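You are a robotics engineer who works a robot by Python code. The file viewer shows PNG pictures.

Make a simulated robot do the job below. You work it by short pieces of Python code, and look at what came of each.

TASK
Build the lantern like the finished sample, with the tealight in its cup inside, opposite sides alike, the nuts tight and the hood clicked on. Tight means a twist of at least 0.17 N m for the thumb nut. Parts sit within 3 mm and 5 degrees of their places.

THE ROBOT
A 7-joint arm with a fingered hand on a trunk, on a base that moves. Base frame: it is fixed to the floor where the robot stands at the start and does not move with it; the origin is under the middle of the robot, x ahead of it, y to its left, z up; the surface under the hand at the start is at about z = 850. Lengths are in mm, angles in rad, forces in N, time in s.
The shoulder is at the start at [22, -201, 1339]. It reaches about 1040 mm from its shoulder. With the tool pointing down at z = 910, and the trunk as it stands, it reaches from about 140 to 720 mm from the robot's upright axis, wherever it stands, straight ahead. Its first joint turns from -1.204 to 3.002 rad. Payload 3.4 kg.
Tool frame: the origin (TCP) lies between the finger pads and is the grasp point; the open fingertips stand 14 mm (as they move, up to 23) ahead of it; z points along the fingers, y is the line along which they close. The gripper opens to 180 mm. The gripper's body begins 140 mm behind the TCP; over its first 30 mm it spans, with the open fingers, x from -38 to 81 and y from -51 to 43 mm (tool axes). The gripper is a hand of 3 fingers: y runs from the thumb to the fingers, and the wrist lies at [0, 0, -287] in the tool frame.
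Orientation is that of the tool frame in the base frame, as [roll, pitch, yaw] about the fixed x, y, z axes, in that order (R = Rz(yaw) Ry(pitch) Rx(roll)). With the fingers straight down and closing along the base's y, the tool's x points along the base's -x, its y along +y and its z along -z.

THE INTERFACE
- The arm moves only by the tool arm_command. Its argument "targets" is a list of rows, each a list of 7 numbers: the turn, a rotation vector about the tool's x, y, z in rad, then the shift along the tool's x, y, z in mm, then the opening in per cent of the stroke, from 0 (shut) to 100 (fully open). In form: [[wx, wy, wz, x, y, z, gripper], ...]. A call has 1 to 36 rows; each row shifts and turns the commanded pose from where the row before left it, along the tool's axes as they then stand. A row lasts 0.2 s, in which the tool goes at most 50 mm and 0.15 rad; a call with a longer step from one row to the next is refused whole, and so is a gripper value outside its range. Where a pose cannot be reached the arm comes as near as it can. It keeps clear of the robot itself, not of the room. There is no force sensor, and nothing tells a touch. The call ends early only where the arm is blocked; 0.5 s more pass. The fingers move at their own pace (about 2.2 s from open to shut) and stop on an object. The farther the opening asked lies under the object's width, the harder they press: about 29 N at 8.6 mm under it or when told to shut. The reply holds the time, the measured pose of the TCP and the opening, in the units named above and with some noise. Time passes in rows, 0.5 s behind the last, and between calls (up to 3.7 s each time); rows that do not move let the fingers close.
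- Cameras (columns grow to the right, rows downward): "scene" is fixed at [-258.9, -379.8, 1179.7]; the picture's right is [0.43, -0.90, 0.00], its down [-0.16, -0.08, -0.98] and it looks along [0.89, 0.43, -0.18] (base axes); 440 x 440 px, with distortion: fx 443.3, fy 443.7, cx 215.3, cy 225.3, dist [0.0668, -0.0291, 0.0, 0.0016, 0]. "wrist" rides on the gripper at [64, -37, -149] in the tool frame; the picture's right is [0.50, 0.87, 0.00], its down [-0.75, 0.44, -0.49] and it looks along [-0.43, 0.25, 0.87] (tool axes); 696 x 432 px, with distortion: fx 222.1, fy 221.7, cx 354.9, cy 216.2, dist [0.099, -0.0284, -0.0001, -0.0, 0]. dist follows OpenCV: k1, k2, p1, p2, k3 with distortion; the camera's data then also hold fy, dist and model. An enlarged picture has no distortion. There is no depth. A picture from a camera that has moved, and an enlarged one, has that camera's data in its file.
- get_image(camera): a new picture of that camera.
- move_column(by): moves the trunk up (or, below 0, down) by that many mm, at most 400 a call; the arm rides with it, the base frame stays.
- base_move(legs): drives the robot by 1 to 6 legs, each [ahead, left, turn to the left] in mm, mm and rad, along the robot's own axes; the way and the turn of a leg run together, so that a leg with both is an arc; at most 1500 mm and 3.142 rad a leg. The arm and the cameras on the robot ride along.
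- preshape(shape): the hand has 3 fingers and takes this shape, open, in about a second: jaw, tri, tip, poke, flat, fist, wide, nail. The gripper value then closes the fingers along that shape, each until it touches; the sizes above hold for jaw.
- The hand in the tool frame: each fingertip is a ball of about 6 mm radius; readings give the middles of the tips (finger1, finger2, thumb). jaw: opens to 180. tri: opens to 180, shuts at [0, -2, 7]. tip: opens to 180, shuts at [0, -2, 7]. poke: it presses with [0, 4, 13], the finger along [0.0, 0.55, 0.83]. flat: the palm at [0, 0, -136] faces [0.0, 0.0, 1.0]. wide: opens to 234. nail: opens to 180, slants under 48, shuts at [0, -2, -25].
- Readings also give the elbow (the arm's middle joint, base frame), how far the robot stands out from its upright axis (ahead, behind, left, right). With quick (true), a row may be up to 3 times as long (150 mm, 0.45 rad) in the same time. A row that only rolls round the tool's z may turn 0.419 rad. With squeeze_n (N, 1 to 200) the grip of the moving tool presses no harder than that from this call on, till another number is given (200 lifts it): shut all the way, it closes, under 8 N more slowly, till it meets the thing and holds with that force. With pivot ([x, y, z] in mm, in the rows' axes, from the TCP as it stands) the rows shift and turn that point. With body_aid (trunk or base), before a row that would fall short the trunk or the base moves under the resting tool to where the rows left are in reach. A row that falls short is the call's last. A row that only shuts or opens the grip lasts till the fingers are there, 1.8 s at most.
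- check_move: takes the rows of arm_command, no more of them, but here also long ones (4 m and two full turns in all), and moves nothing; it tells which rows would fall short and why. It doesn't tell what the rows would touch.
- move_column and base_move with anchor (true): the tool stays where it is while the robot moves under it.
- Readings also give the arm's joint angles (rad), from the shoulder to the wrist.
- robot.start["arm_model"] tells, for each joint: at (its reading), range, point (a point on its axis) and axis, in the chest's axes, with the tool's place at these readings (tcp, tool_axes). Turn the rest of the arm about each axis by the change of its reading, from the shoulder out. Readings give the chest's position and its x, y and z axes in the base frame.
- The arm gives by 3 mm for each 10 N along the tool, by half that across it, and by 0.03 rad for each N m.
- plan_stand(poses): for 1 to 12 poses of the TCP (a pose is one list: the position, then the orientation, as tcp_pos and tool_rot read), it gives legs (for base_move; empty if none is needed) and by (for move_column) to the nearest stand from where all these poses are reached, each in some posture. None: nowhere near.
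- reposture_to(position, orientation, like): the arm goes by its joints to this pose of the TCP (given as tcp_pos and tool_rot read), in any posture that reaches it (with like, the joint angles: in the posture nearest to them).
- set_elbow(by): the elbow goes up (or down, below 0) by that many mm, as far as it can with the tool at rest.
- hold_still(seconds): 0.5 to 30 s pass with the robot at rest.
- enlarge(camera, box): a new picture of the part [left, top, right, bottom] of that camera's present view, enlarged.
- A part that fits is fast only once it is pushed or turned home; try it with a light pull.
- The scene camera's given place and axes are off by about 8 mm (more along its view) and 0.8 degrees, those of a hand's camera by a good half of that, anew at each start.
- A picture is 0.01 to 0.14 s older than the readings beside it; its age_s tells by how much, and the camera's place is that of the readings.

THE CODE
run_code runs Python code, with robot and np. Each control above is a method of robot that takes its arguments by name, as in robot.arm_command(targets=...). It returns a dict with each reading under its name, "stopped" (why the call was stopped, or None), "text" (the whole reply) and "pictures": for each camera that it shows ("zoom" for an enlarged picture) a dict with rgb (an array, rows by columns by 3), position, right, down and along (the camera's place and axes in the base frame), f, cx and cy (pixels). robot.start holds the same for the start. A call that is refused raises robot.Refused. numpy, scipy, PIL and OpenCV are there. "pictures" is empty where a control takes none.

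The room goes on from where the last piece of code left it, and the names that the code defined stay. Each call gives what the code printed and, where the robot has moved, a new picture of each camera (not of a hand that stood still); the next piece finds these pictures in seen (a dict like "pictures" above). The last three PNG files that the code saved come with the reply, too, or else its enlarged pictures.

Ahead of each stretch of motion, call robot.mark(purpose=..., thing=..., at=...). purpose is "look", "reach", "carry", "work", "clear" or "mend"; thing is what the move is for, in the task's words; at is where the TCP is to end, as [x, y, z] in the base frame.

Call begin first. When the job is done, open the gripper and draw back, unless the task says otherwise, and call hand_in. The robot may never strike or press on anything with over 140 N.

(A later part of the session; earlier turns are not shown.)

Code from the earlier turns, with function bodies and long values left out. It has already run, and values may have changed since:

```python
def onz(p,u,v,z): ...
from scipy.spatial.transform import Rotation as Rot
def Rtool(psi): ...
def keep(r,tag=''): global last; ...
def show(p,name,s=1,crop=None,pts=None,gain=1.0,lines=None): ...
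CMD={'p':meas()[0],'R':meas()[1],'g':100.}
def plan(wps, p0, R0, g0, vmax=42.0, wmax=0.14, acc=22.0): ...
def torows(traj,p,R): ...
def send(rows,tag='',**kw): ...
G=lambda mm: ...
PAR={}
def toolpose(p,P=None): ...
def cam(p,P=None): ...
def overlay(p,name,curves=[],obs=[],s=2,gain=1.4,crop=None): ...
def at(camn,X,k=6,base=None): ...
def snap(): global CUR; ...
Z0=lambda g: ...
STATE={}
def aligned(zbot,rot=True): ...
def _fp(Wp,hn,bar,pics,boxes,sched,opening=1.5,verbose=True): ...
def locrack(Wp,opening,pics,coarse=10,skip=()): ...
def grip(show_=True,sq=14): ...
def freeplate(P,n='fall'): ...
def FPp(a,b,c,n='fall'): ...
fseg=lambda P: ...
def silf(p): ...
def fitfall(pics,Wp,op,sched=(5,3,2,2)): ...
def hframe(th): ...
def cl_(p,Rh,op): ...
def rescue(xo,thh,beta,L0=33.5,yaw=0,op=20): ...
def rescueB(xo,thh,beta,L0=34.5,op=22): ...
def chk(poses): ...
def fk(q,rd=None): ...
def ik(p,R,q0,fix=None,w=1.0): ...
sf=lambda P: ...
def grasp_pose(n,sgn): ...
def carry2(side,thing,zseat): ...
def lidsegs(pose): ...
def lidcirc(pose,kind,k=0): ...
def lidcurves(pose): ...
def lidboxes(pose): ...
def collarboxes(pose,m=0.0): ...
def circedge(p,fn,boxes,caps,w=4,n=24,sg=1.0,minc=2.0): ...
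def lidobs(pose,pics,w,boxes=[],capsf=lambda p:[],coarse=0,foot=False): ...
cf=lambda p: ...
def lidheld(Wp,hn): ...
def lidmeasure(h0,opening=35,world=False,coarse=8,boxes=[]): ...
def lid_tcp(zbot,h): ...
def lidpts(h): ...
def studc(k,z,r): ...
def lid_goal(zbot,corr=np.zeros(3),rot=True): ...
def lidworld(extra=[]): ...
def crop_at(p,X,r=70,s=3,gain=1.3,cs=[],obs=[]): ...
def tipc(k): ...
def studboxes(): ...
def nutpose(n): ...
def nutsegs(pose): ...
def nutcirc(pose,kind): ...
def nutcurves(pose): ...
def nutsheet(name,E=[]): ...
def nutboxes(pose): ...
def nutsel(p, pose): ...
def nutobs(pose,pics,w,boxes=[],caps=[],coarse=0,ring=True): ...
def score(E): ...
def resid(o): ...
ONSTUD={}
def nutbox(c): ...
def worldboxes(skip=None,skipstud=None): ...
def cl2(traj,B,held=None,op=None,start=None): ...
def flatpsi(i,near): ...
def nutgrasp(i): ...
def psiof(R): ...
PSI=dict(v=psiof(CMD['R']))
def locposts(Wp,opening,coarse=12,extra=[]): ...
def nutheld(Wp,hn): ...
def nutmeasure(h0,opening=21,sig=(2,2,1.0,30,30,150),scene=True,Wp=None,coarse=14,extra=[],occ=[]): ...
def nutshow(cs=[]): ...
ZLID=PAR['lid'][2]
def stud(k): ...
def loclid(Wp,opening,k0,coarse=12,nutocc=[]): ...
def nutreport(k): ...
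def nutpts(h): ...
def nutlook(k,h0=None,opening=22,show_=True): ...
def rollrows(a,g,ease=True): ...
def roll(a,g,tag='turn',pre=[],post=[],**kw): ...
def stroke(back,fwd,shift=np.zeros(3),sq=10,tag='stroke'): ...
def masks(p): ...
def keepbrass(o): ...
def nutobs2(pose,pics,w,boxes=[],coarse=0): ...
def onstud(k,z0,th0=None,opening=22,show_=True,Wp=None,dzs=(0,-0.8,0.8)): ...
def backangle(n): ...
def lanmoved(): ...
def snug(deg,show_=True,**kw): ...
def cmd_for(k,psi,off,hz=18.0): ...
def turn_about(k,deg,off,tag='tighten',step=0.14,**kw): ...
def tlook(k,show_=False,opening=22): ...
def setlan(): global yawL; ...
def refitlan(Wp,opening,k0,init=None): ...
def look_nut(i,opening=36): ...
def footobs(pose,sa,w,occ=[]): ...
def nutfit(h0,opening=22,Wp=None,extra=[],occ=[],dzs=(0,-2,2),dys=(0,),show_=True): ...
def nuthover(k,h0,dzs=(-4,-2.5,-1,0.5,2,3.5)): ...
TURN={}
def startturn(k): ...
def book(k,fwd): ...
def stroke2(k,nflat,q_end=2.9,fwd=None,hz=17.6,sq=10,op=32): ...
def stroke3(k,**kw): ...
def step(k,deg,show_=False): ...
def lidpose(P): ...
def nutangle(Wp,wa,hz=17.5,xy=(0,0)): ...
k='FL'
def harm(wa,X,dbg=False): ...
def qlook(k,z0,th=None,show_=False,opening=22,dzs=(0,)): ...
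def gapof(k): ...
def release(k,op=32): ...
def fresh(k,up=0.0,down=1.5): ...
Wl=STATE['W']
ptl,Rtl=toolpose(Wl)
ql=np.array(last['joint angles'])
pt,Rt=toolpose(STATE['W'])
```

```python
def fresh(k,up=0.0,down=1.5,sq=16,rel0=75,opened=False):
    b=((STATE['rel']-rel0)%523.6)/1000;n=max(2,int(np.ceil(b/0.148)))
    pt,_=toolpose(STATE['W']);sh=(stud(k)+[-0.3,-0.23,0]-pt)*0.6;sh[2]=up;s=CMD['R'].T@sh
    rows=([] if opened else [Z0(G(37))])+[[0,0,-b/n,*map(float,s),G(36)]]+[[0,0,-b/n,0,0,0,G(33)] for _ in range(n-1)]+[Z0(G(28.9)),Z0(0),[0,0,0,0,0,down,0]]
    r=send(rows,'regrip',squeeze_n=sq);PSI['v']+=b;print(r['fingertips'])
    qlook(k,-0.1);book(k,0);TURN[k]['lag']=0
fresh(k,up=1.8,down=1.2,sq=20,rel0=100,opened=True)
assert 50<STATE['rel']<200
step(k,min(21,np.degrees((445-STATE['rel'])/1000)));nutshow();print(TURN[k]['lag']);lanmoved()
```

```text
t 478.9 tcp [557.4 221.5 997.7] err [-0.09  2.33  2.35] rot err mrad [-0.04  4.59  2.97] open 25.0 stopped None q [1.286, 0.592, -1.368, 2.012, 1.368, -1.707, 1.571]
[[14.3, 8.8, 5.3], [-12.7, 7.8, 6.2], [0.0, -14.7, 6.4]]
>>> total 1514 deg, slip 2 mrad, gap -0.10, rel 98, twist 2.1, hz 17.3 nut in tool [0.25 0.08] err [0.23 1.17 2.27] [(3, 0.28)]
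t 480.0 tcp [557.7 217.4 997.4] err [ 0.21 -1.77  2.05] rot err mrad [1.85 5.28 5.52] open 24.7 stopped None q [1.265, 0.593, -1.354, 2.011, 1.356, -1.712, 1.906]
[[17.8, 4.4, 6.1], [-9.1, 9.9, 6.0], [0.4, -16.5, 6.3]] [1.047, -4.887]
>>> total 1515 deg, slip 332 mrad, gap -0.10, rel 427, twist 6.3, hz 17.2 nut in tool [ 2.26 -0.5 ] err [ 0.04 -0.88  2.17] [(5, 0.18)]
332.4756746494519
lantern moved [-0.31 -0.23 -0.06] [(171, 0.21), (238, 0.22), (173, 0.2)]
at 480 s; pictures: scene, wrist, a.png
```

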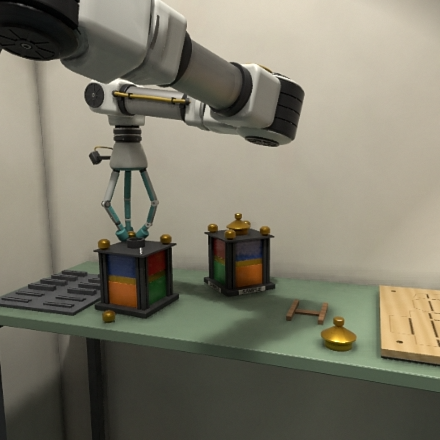

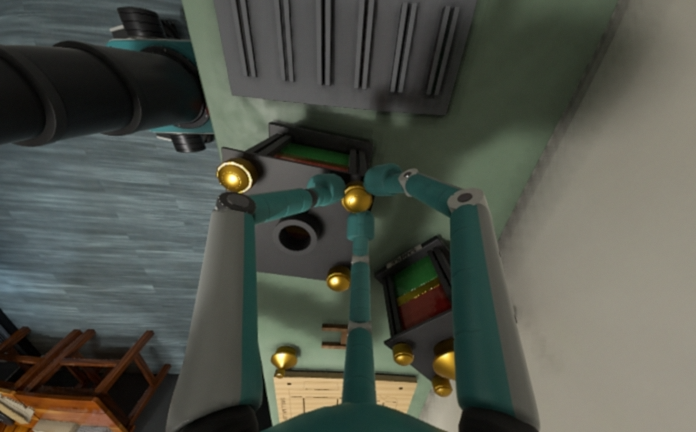

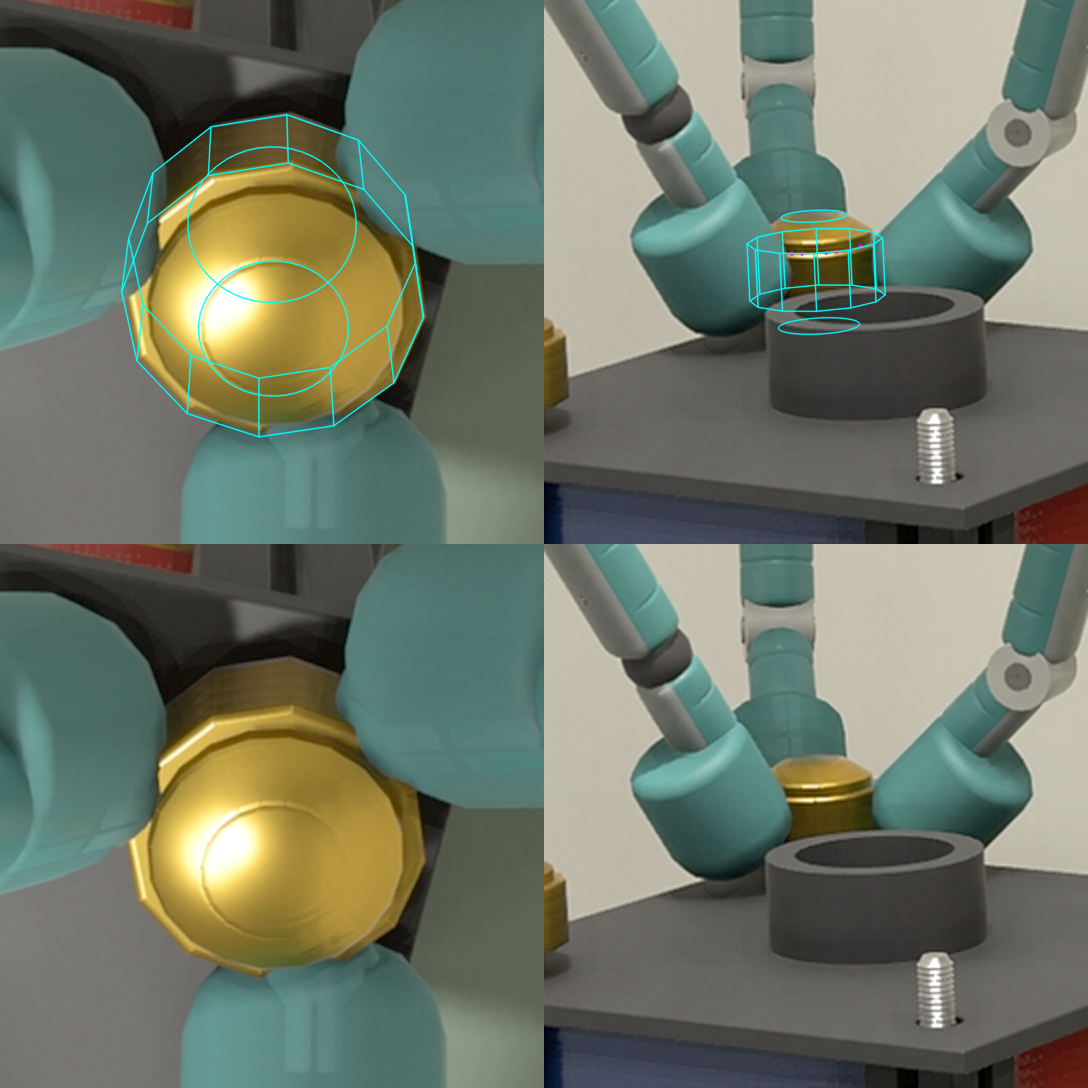

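```python
def release2(k,op=42):
    ptl,Rtl=toolpose(STATE['W']);ql=np.array(last['joint angles'])
    release(k,op);pt,Rt=toolpose(STATE['W']);w=Rot.from_matrix(Rtl.T@Rt).as_rotvec()*1000;d=pt-ptl
    rb=pt[:2]-[40,186];cpl=np.cross(rb,d[:2])/(rb@rb)*1000*0.9
    print('rot change (tool axes)',w,'shift',d,'dq',(np.array(last['joint angles'])-ql)*1000,'corrected twist %.1f mrad = %.2f N m'%(w[2]+cpl,(w[2]+cpl)/30))
robot.mark(purpose='clear',thing='thumb nut',at=list(map(float,CMD['p'])))
release2(k)
```

```text
t 481.3 tcp [557.9 219.  997.2] err [ 0.41 -0.17  1.85] rot err mrad [1.86 5.28 3.52] open 42.1 stopped None q [1.265, 0.59, -1.354, 2.009, 1.354, -1.712, 1.909]
>>> spring-back 2.4 mrad (reading 2) = 0.08 N m lateral [-0.65 -1.49  0.22] [[24.0, 13.4, 7.3], [-24.4, 14.1, 7.5], [-0.1, -27.2, 6.5]]
>>> total 1517 deg, slip -39 mrad, gap -0.01, rel 390, twist 3.9, hz 17.1 nut in tool [ 0.63 -0.62] err [0.69 0.61 1.95] [(15, 0.37)]
rot change (tool axes) [-1.86  0.86  2.39] shift [ 0.65  1.49 -0.22] dq [ 0. -3.  0. -2. -2.  0.  3.] corrected twist 4.9 mrad = 0.16 N m
at 481 s; pictures: scene, wrist, 2597_zoom.png, 2598_zoom.png, 2599_zoom.png
```

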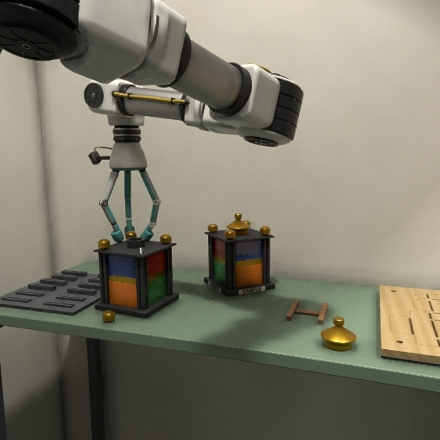

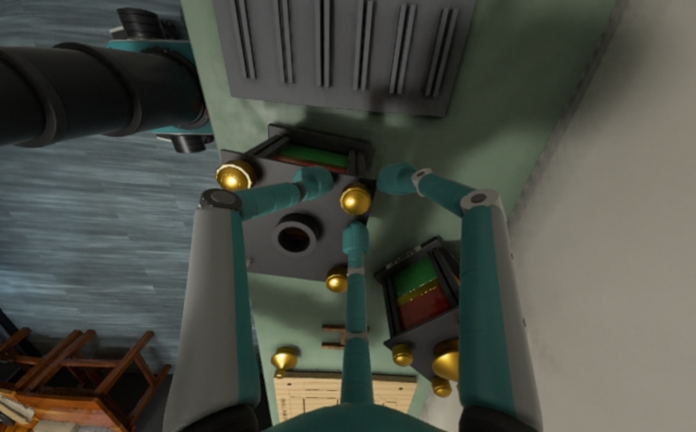

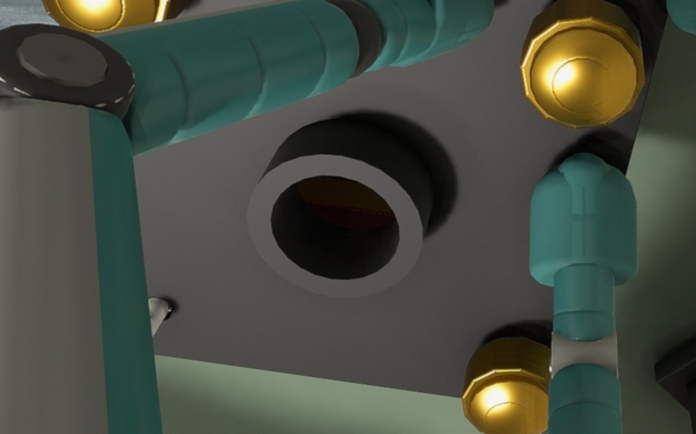

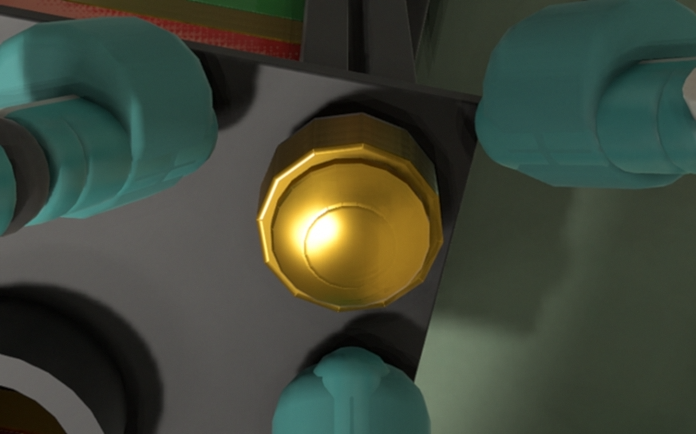

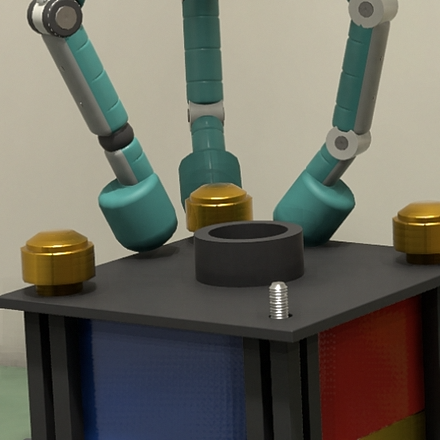

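```python
def fresh2(k,up=0.0,down=1.2,op=19.0,rel0=100,opened=False,nflat=0):
    b=((STATE['rel']-rel0)%523.6)/1000+nflat*np.pi/6;n=max(2,int(np.ceil(b/0.148)))
    pt,_=toolpose(STATE['W']);sh=(stud(k)+[-0.3,-0.23,0]-pt)*0.8;sh[2]=up;s=CMD['R'].T@sh
    rows=([] if opened else [Z0(G(37))])+[[0,0,-b/n,*map(float,s),G(36)]]+[[0,0,-b/n,0,0,0,G(33)] for _ in range(n-1)]+[Z0(G(28.9)),Z0(G(op)),[0,0,0,0,0,down,G(op)]]
    r=send(rows,'regrip',squeeze_n=200);PSI['v']+=b;print(r['fingertips'])
    qlook(k,-0.1);book(k,0);TURN[k]['lag']=0
def step2(k,deg,dx=0.0):
    a=np.radians(deg);g=CMD['g']
    if dx: n=int(np.ceil(a/0.148));rows=[[0,0,float(a/n),dx/n,0,0,g] for _ in range(n)]
    else: rows=rollrows(a,g)
    r=send(rows,'tighten');PSI['v']-=a;print(r['fingertips'])
    qlook(k,-0.1);book(k,deg);TURN[k]['lag']+=TURN[k]['log'][-1][1]
robot.mark(purpose='work',thing='thumb nut',at=list(map(float,CMD['p'])))
fresh2(k,up=1.2,down=1.2,opened=True)
assert 50<STATE['rel']<200
step2(k,15);nutshow();print(TURN[k]['lag']);lanmoved()
```

```text
t 483.7 tcp [556.5 221.  998.1] err [-0.45  1.37  2.75] rot err mrad [-0.08 -1.59 -1.97] open 24.3 stopped None q [1.276, 0.592, -1.368, 2.016, 1.354, -1.705, 1.632]
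[[13.5, 9.2, 6.0], [-14.4, 8.5, 6.0], [-0.1, -15.5, 5.9]]
>>> total 1517 deg, slip 1 mrad, gap -0.10, rel 104, twist 0.6, hz 17.6 nut in tool [-0.12  0.74] err [0.13 1.11 2.6 ] [(3, 0.44)]
t 484.4 tcp [555.2 219.1 996.8] err [-1.75 -0.53  1.45] rot err mrad [ 2.09 -0.04  5.83] open 24.2 stopped None q [1.258, 0.588, -1.349, 2.016, 1.346, -1.721, 1.885]
[[16.9, 6.0, 5.9], [-10.3, 11.1, 5.6], [-0.1, -15.5, 5.9]]
>>> total 1518 deg, slip 259 mrad, gap -0.10, rel 357, twist 5.9, hz 17.5 nut in tool [1.14 0.82] err [-0.27  0.13  2.44] [(5, 0.17)]
258.96232409400227
lantern moved [-0.31 -0.22 -0.14] [(170, 0.2), (238, 0.21), (173, 0.2)]
at 485 s; pictures: scene, wrist, a.png
```

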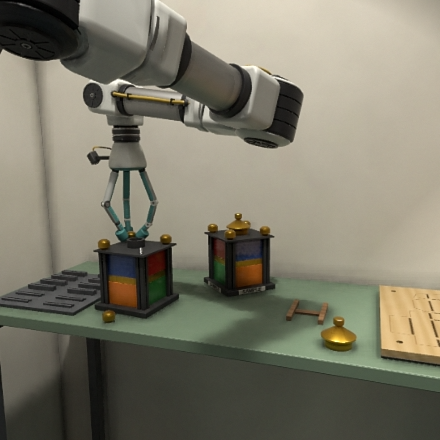

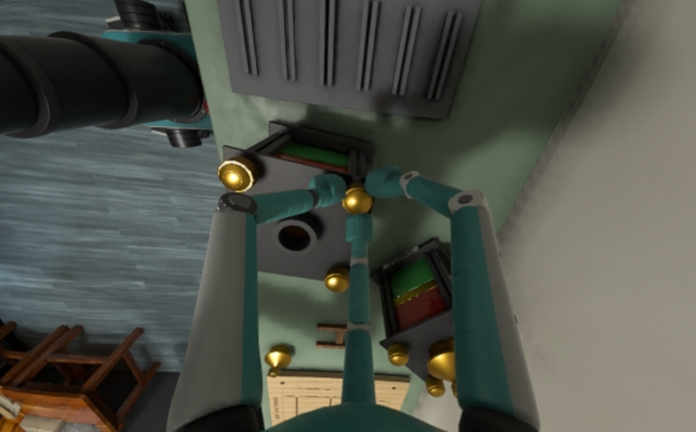

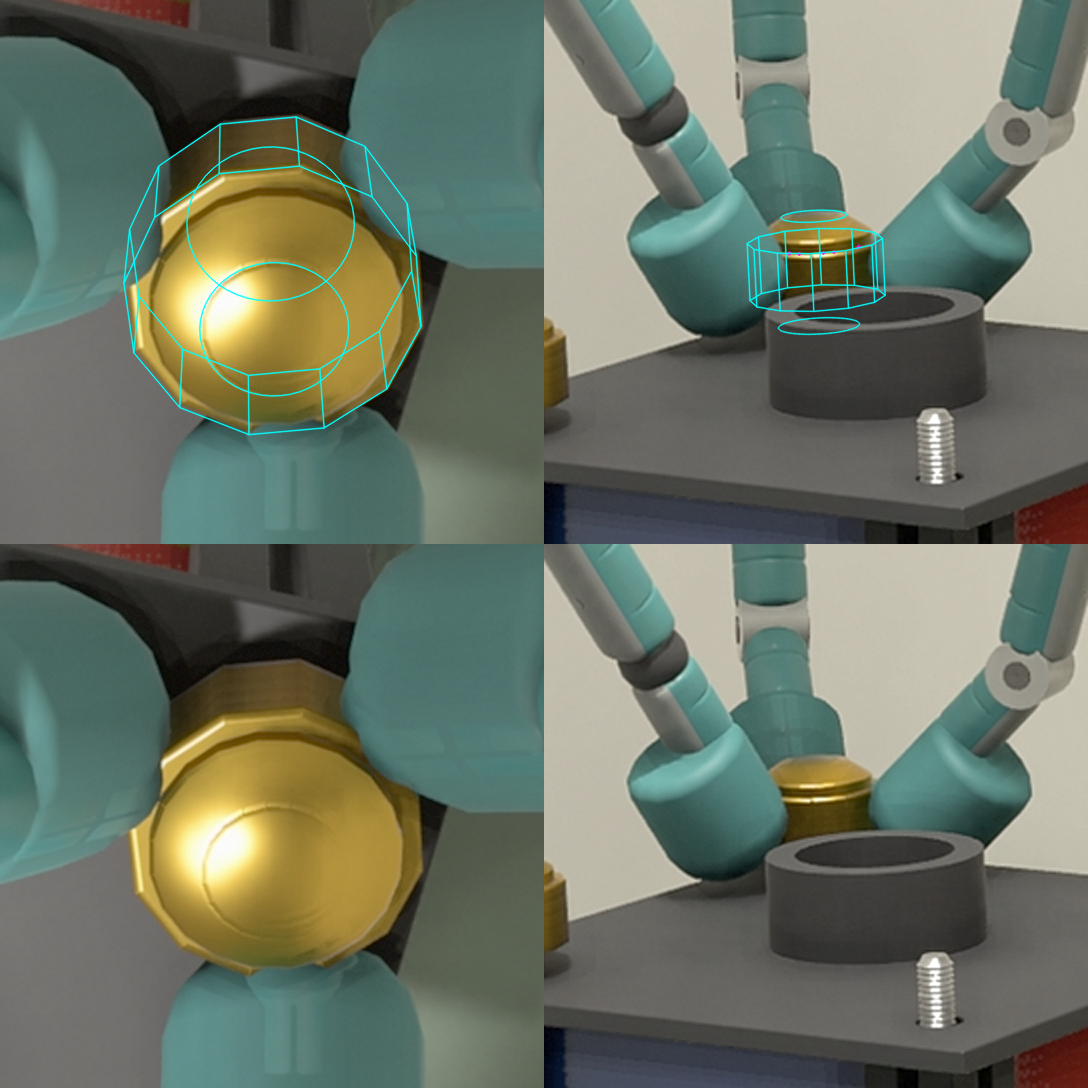

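```python
step2(k,8);nutshow();print(TURN[k]['lag']);lanmoved()
```

```text
t 485.4 tcp [555.9 219.7 998.8] err [-1.05  0.07  3.45] rot err mrad [ 3.82  1.04 10.46] open 23.9 stopped None q [1.26, 0.586, -1.353, 2.014, 1.346, -1.717, 2.019]
[[15.8, 6.6, 5.2], [-11.6, 9.8, 6.2], [-0.1, -15.5, 5.9]]
>>> total 1522 deg, slip 71 mrad, gap -0.10, rel 422, twist 12.2, hz 17.6 nut in tool [0.31 0.97] err [-0.15  1.1   2.6 ] [(5, 0.17)]
329.5557250077072
lantern moved [-0.3  -0.22 -0.14] [(169, 0.21), (238, 0.2), (173, 0.21)]
at 486 s; pictures: scene, wrist, a.png
```

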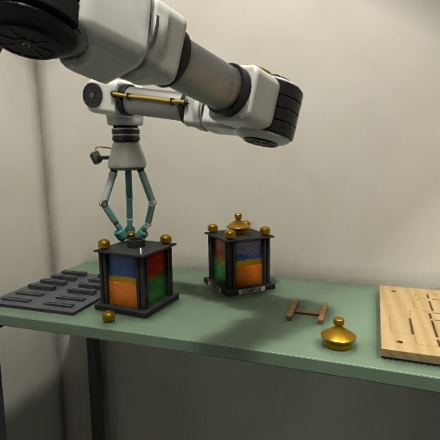

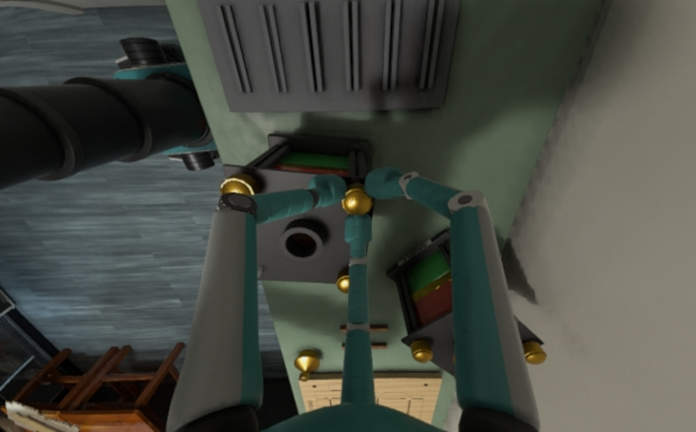

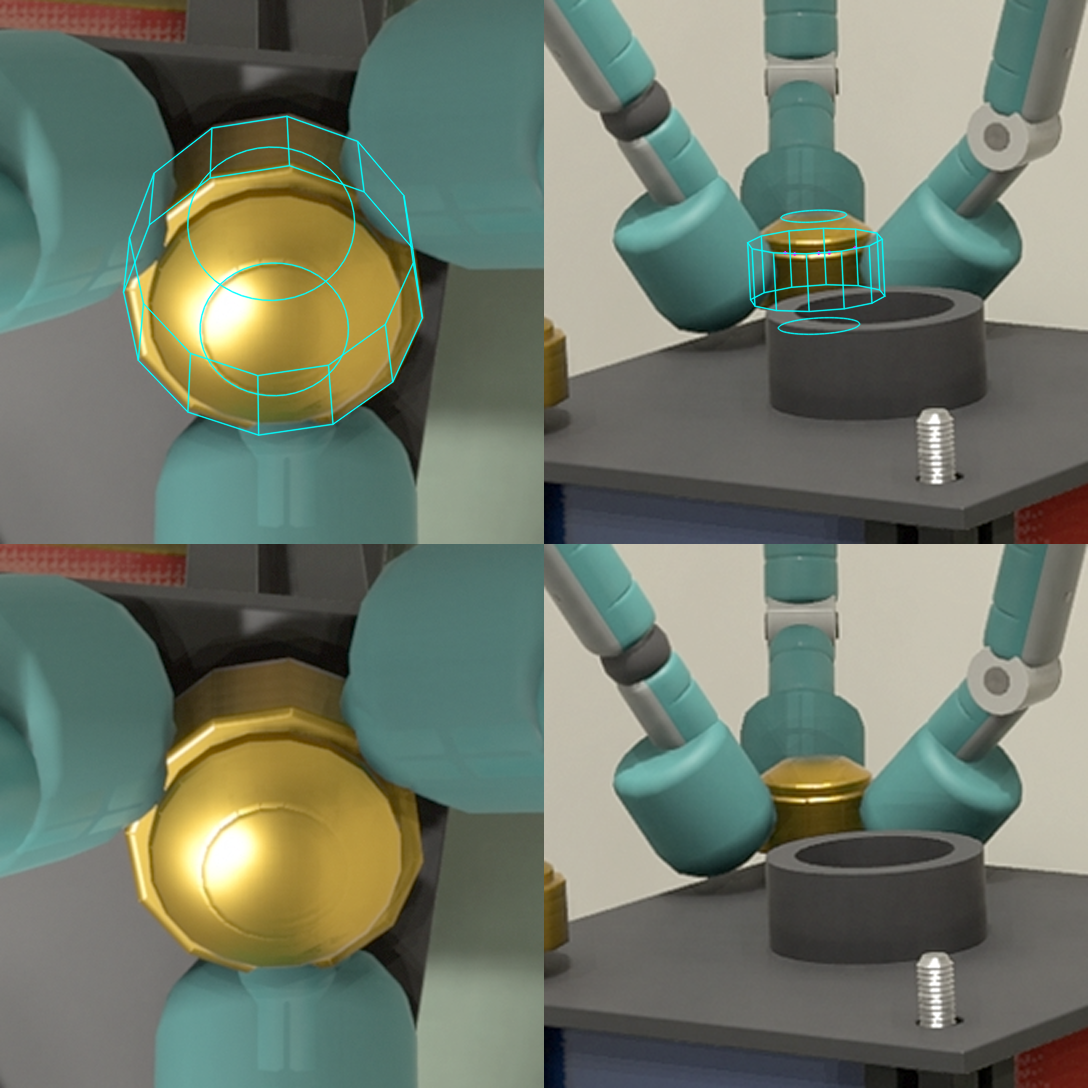

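```python
step2(k,7);nutshow();print(TURN[k]['lag']);lanmoved()
```

```text
t 486.5 tcp [556.  220.1 998.6] err [-0.95  0.47  3.25] rot err mrad [2.24 1.64 6.63] open 24.2 stopped None q [1.25, 0.585, -1.34, 2.014, 1.34, -1.724, 2.143]
[[15.9, 7.7, 6.3], [-12.5, 8.5, 6.9], [-0.1, -15.5, 5.9]]
>>> total 1529 deg, slip -0 mrad, gap -0.10, rel 425, twist 8.6, hz 17.1 nut in tool [0.38 0.9 ] err [-0.1   1.12  2.05] [(5, 0.08)]
329.15312180936786
lantern moved [-0.3  -0.22 -0.16] [(170, 0.21), (238, 0.21), (173, 0.21)]
at 487 s; pictures: scene, wrist, a.png
```

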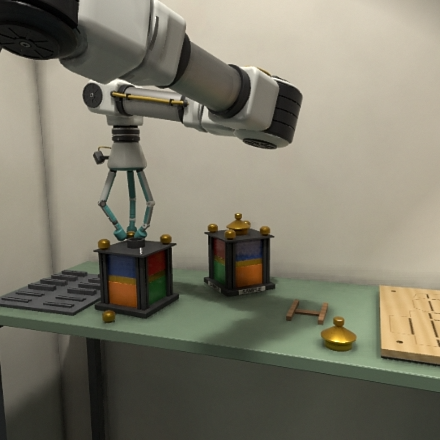

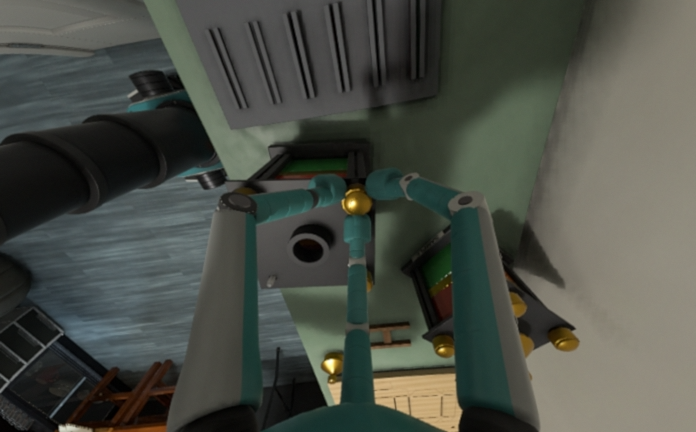

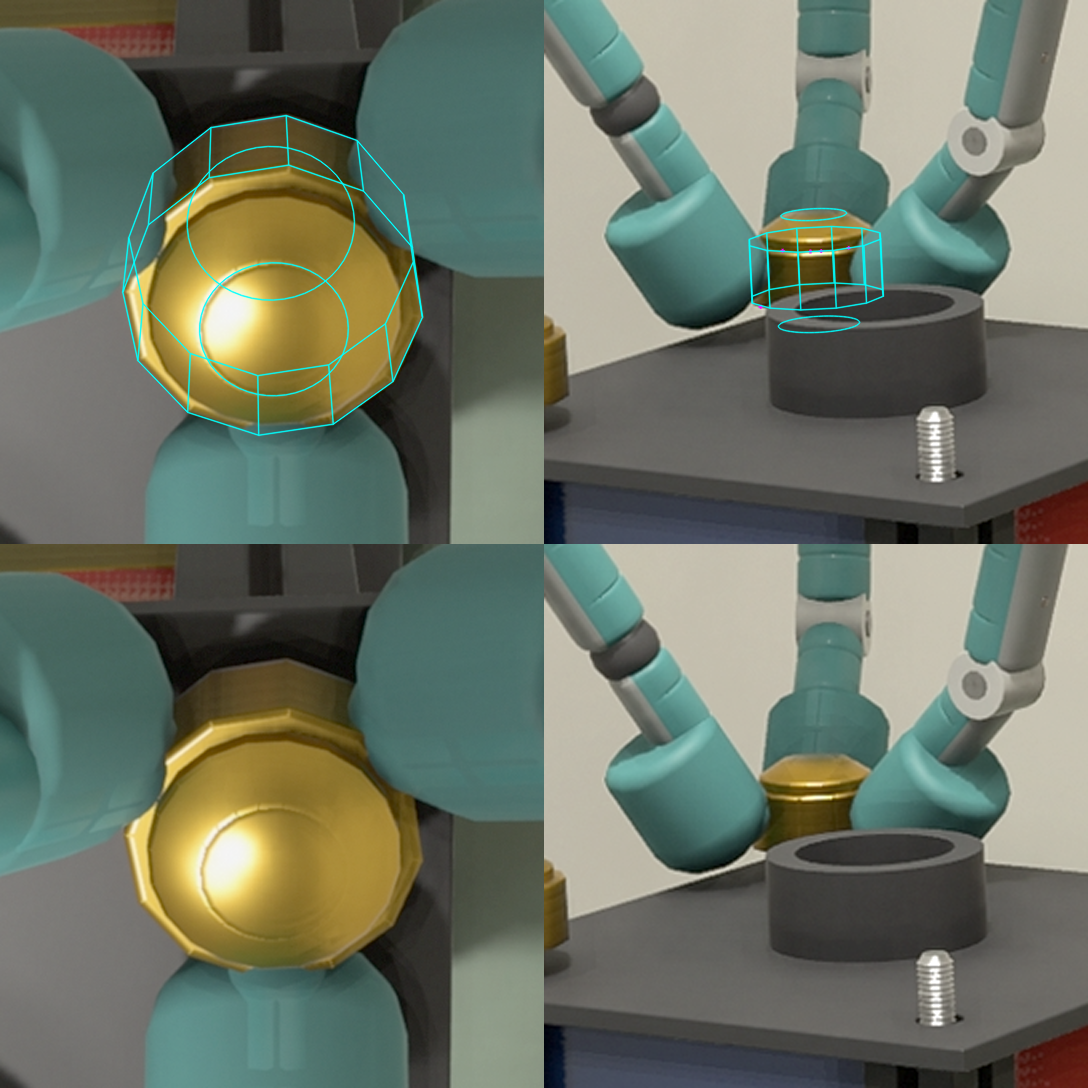

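```python
for it in range(4):
    step2(k,8)
    if not(250<STATE['rel']<475): break
nutshow();print(TURN[k]['lag']);lanmoved()
```

```text
t 487.3 tcp [556.2 219.9 998.4] err [-0.75  0.27  3.05] rot err mrad [ 4.61  0.78 12.26] open 24.7 stopped None q [1.239, 0.585, -1.33, 2.014, 1.335, -1.733, 2.272]
[[13.7, 9.3, 6.0], [-12.6, 7.9, 5.7], [-0.1, -15.5, 5.9]]
>>> total 1535 deg, slip 24 mrad, gap -0.10, rel 443, twist 14.4, hz 16.7 nut in tool [0.67 0.47] err [0.06 0.75 1.63] [(5, 0.08)]
t 488.0 tcp [560.4 227.1 998.1] err [3.45 7.47 2.75] rot err mrad [ 9.49 -2.3   9.9 ] open 19.7 stopped None q [1.23, 0.579, -1.316, 2.011, 1.325, -1.735, 2.412]
[[8.3, 13.3, 5.3], [-6.3, -12.5, 0.0], [-0.4, -8.4, 3.6]]
>>> total 1539 deg, slip 79 mrad, gap -0.10, rel 3, twist 10.4, hz 15.5 nut in tool [-5.49  4.16] err [2.25 7.71 0.43] [(5, 0.36)]
432.23037147974856
lantern moved [  1.9   -2.23 -29.27] [(95, 2.64), (162, 5.59), (133, 2.92)]
at 488 s; pictures: scene, wrist, a.png
```

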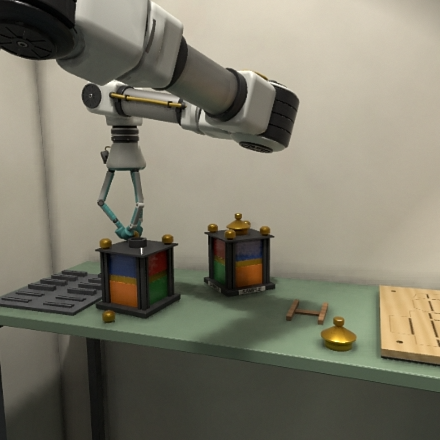

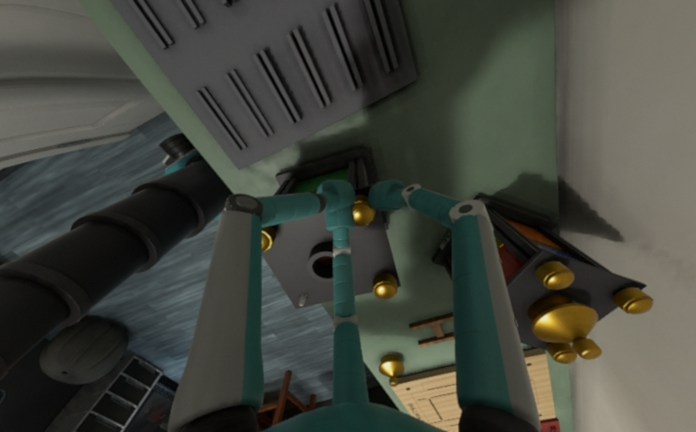

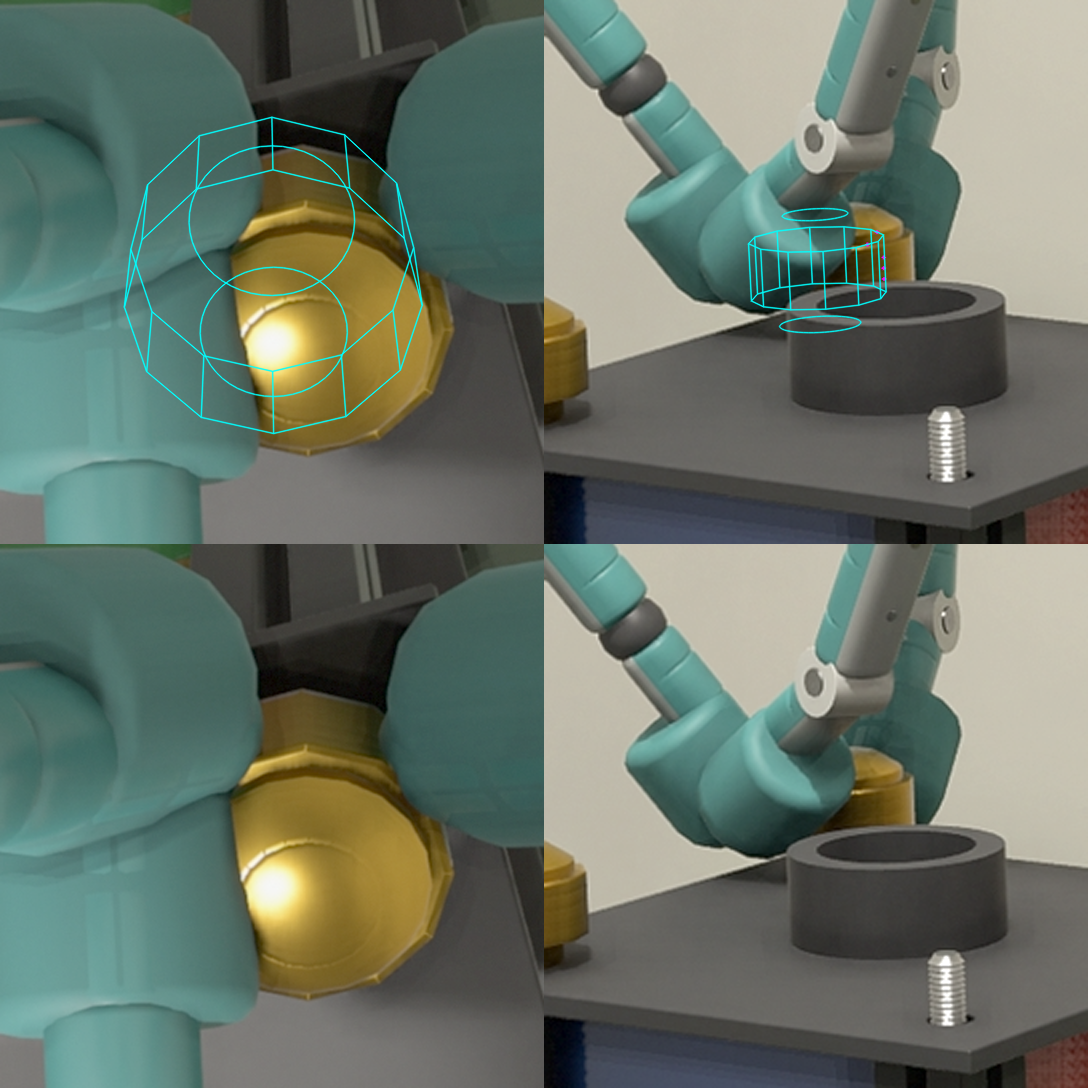

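```python
robot.mark(purpose='mend',thing='thumb nut',at=list(map(float,CMD['p'])))
r=send([Z0(G(46))],'open after slip');print(r['fingertips'])
Wp=snap();o,R=lidpose(PAR)
z=at('wrist',o+[10,10,0],2.5);show(z,'a.png')
s=at('scene',o+[0,0,-50],3);show(s,'b.png',1.6)
```

```text
t 490.0 tcp [557.3 219.5 996. ] err [ 0.35 -0.13  0.65] rot err mrad [ 5.34 -0.64  3.89] open 46.3 stopped None q [1.227, 0.583, -1.318, 2.014, 1.328, -1.74, 2.417]
[[26.5, 15.2, 8.2], [-25.4, 14.4, 6.8], [0.3, -28.6, 6.8]]
at 490 s; pictures: scene, wrist, a.png, b.png
```

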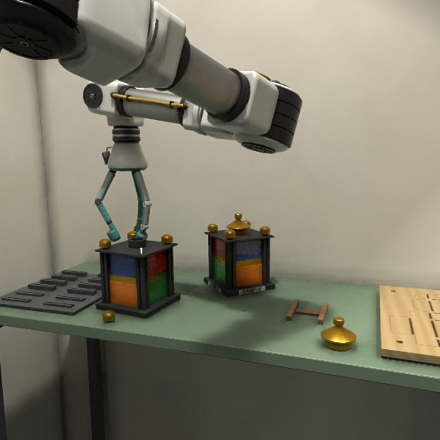

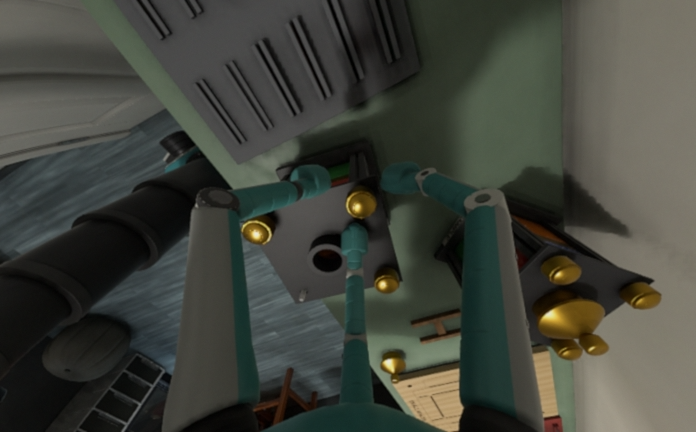

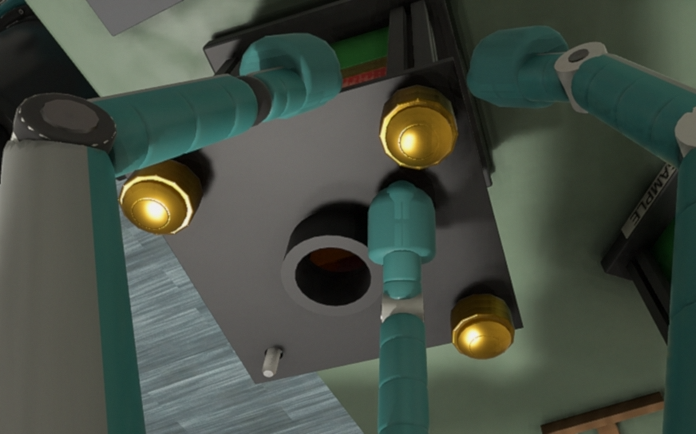

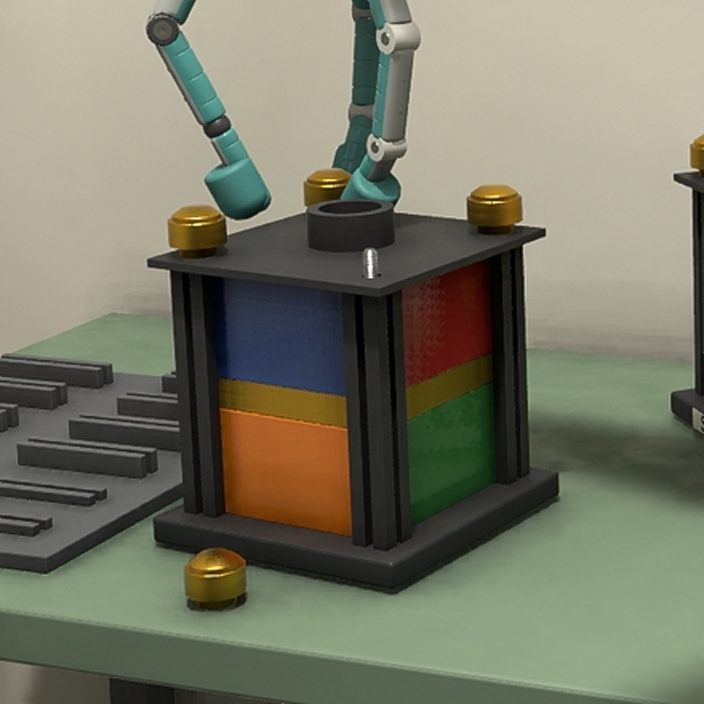

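```python
old=PAR['lan'].copy()
a=onz(cam(z),255,383,ZLID);b=onz(cam(z),523,327,ZLID);print(a,b,np.linalg.norm(a-b))
d=(b-a)/np.linalg.norm(b-a);yaw=np.arctan2(d[1],d[0]);c=(a+b)/2+62*np.array([-d[1],d[0],0]);print(c,yaw,lidpose(PAR)[0],PAR['lidrel'])
refitlan(Wp,46,'FL',init=[c[0],c[1],yaw*1000]);refitlan(Wp,46,'FL')
print(PAR['lan']-old,{j:stud(j) for j in('NL','NR','FL','FR')});lanmoved()
qlook(k,-0.1,opening=46,show_=True);book(k,0)
```

```text
[450.48 112.7  980.43] [573.72 107.76 980.43] 123.33588016135097
[514.58 172.18 980.43] -0.04005310276671528 [511.83 174.19 980.43] [ 0.25 -0.63 -7.13]
lan [513.03 172.8  -34.31] moved [   2.71   -1.79 -141.06] [-1.02  0.66  0.18  0.83 -0.5  -0.65] [(172, 0.21), (237, 0.22), (174, 0.23)] 0.15212697387416368
lan [512.98 172.8  -34.18] moved [   2.66   -1.79 -140.93] [-1.07  0.66  0.17  0.79 -0.5  -0.65] [(170, 0.19), (240, 0.2), (172, 0.19)] 0.15276746217607828
[  1.4   -2.01 -29.22] {'NL': array([468.58, 220.35,   0.  ]), 'NR': array([465.44, 128.41,   0.  ]), 'FL': array([560.52, 217.2 ,   0.  ]), 'FR': array([557.38, 125.26,   0.  ])}
lantern moved [-0.11 -0.07 -0.07] [(170, 0.2), (241, 0.2), (174, 0.22)]
>>> total 1536 deg, slip 52 mrad, gap 0.09, rel 29, twist 6.1, hz 15.9 nut in tool [0.91 4.57] err [-0.12  0.42  0.84] [(11, 0.19)]
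at 490 s; pictures: a.png
```

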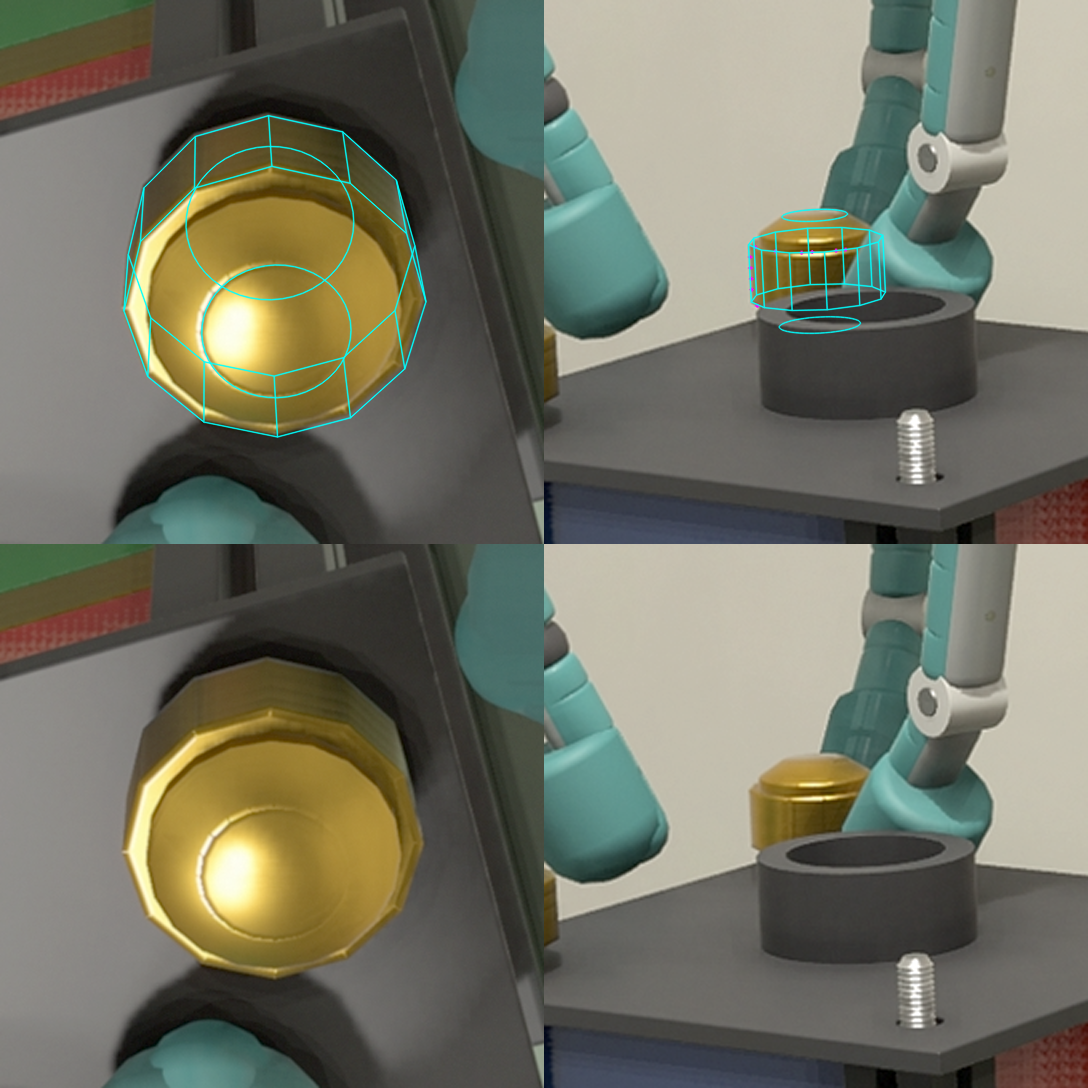

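```python
ONSTUD['FL']=ZLID-0.2
n='nut0';pose=nutpose(n);print(PAR[n]);sa=at('scene',PAR[n][:3]+[0,0,12],6);overlay(sa,'a.png',nutcurves(pose),[],s=1.5)
pg=nutgrasp(0);B=worldboxes(skip=0)
print(np.degrees(PSI['v']),CMD['p'])
for d in range(-150,150,30):
    psi=flatpsi(0,np.radians(d));R=Rtool(psi)
    print(round(np.degrees(psi)),[cl2([(pg+[dx,0,z],R,G(op))],B,start=(pg+[dx,0,z],R))[0] for dx,z,op in((0,0,32),(0,3,36),(0,10,36),(0,20,36),(0,40,36),(0,60,36),(-10,20,36),(-15,40,36),(-15,60,36),(-15,100,36))])
```

```text
[411.54 173.18 851.13   0.     0.   289.98]
-138.85468146053438 [556.95 219.63 995.35]
-148 [-10, -10, -10, -10, -10, -10, -10, -8, -8, 4]
-118 [-7, -8, -8, -10, -8, -8, -4, -6, -2, 9]
-88 [4, 3, 3, 0, -4, -1, 10, 11, 14, 20]
-58 [-10, -10, -10, -10, -9, -8, -8, -8, -5, 6]
-28 [-10, -10, -10, -10, -10, -10, -10, -8, -8, 4]
2 [-7, -8, -8, -10, -8, -8, -4, -6, -2, 9]
32 [3, 3, 2, 0, -5, 1, 9, 10, 16, 26]
62 [-10, -10, -10, -10, -8, -10, -9, -8, -2, 16]
92 [-10, -10, -10, -10, -10, -10, -10, -8, -6, 13]
122 [-8, -9, -9, -10, -8, -10, -6, -7, 1, 18]
at 490 s; pictures: a.png
```

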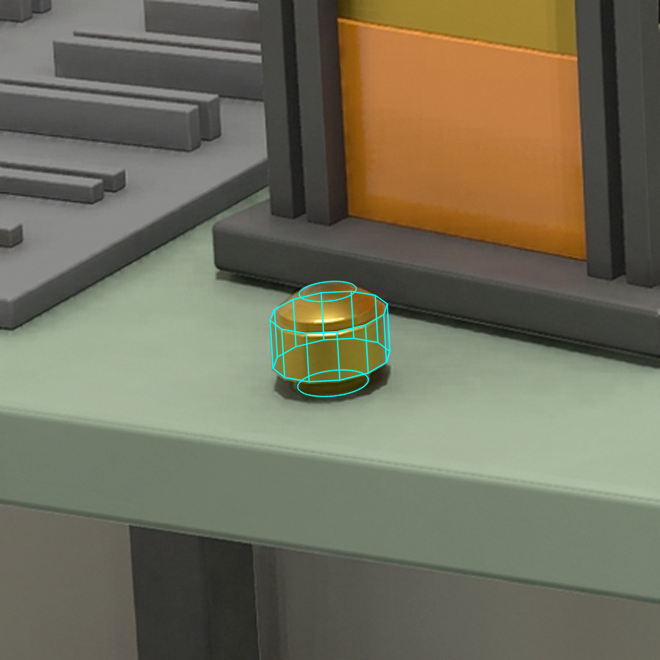

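```python
p0=CMD['p'].copy();ps0=PSI['v'];psi=np.radians(29.5)
B0=worldboxes(skip=0)+studboxes();BN=nutbox(PAR['nut0'][:3])
for ps in (26,28,30,32):
    R=Rtool(np.radians(ps));print(ps,[cl2([(pg+[dx,dy,3],R,G(36))],B0,start=(pg+[dx,dy,3],R))[0] for dx,dy in((0,0),(-1,0),(-2,0),(-3,0))])
e=pg+[-1.5,-0.9,2.5];R1=Rtool(psi)
wps=[dict(p=p0+[0,0,48],R=Rtool(ps0+0.14),g=G(44),r=20,v=30),
     dict(p=np.r_[e[:2]+[-26,0],1050],R=Rtool(ps0+(psi-ps0)*0.80),g=G(40),r=40),
     dict(p=e+[-24,0,95],R=R1,g=G(40),r=10),
     dict(p=e+[-19,0,16],r=12,v=30),
     dict(p=e,g=G(37),v=8)]
tr=plan(wps,CMD['p'],CMD['R'],CMD['g']);print(len(tr));print(cl2(tr,B0));print(cl2(tr,BN))
print([np.round(t[0]).astype(int).tolist() for t in tr])
rows=torows(tr,CMD['p'],CMD['R']);print(robot.check_move(targets=rows)['text'])
```

```text
26 [5, 6, 7, 8]
28 [7, 8, 8, 9]
30 [4, 5, 6, 7]
32 [2, 3, 4, 5]
29
[5, 7, 22, 28, 29, 30, 30, 30, 32, 31, 31, 32, 34, 41, 43, 45, 48, 50, 50, 42, 32, 31, 31, 24, 18, 18, 15, 10, 7]
[166, 177, 193, 187, 181, 175, 171, 167, 164, 163, 162, 161, 161, 162, 162, 162, 159, 155, 146, 131, 112, 92, 72, 43, 16, 6, 3, 3, 3]
[[557, 220, 1006], [555, 219, 1033], [547, 217, 1042], [538, 214, 1044], [527, 211, 1044], [516, 209, 1045], [506, 206, 1045], [495, 203, 1046], [484, 200, 1046], [473, 197, 1047], [463, 194, 1047], [452, 191, 1047], [441, 188, 1048], [430, 185, 1048], [420, 182, 1049], [410, 179, 1048], [402, 177, 1045], [396, 175, 1041], [389, 173, 1032], [385, 172, 1017], [385, 172, 998], [386, 172, 978], [387, 172, 957], [388, 172, 928], [390, 172, 899], [394, 172, 886], [399, 172, 880], [405, 172, 875], [410, 172, 871]]
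would fall short: row 18, 19, 20 (row 18: joint 3, 4 at its end (1 is at the shoulder); short by 6.0 mm and 0.07 rad; another posture of the arm reaches the last pose; with body_aid the robot looks for a place from which the rows are in reach)
fingertips at the last pose, as now bent (base frame): [[380.0, 173.0, 864.0], [426.0, 198.0, 865.0], [424.0, 148.0, 865.0]]
at 490 s; pictures: scene, wrist
```

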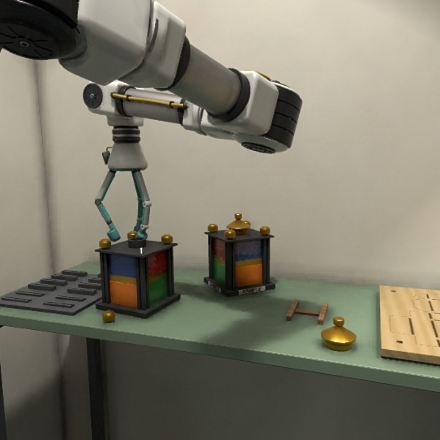

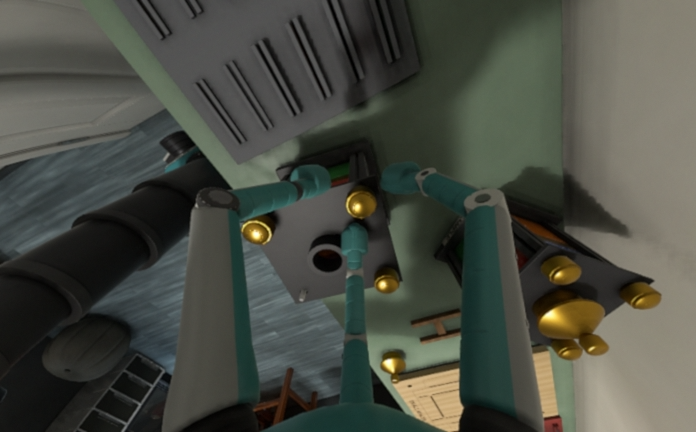

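```python
psi=np.radians(28.3);R1=Rtool(psi);e=pg+[-0.5,-0.9,2.5]
wps=[dict(p=p0+[0,0,44],R=Rtool(ps0+0.14),g=G(44),r=20,v=30),
     dict(p=np.r_[e[:2]+[-4,0],1028],R=Rtool(ps0+(psi-ps0)*0.90),g=G(40),r=25),
     dict(p=e+[-19,0,105],R=R1,g=G(40),r=15),
     dict(p=e+[-17,0,22],r=12,v=35),
     dict(p=e,g=G(38),v=8)]
tr=plan(wps,CMD['p'],CMD['R'],CMD['g']);print(len(tr));print(cl2(tr,B0));print(cl2(tr,BN))
print([np.round(t[0]).astype(int).tolist() for t in tr])
rows=torows(tr,CMD['p'],CMD['R']);print(robot.check_move(targets=rows)['text'])
```

```text
29
[5, 6, 20, 22, 22, 23, 23, 22, 22, 24, 19, 18, 17, 17, 20, 24, 24, 24, 26, 28, 28, 23, 24, 19, 15, 15, 12, 9, 7]
[166, 177, 188, 184, 177, 171, 166, 162, 158, 155, 152, 150, 148, 147, 146, 145, 144, 143, 141, 138, 124, 100, 70, 37, 13, 7, 3, 3, 4]
[[557, 220, 1006], [554, 219, 1032], [548, 217, 1037], [541, 215, 1038], [533, 212, 1038], [525, 209, 1037], [516, 207, 1036], [508, 204, 1036], [500, 202, 1035], [492, 199, 1034], [483, 196, 1034], [475, 194, 1033], [467, 191, 1033], [459, 189, 1032], [450, 186, 1031], [442, 183, 1031], [434, 181, 1030], [426, 178, 1029], [419, 176, 1027], [413, 174, 1024], [402, 172, 1009], [395, 172, 985], [393, 172, 956], [393, 172, 922], [395, 172, 897], [398, 172, 889], [402, 172, 882], [407, 172, 876], [411, 172, 871]]
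would fall short: row 21 (row 21: joint 4, 6 at its end (1 is at the shoulder); short by 10.0 mm and 0.07 rad; another posture of the arm reaches the last pose; with body_aid the robot looks for a place from which the rows are in reach)
fingertips at the last pose, as now bent (base frame): [[381.0, 174.0, 865.0], [427.0, 198.0, 866.0], [425.0, 147.0, 866.0]]
at 490 s; pictures: scene, wrist
```

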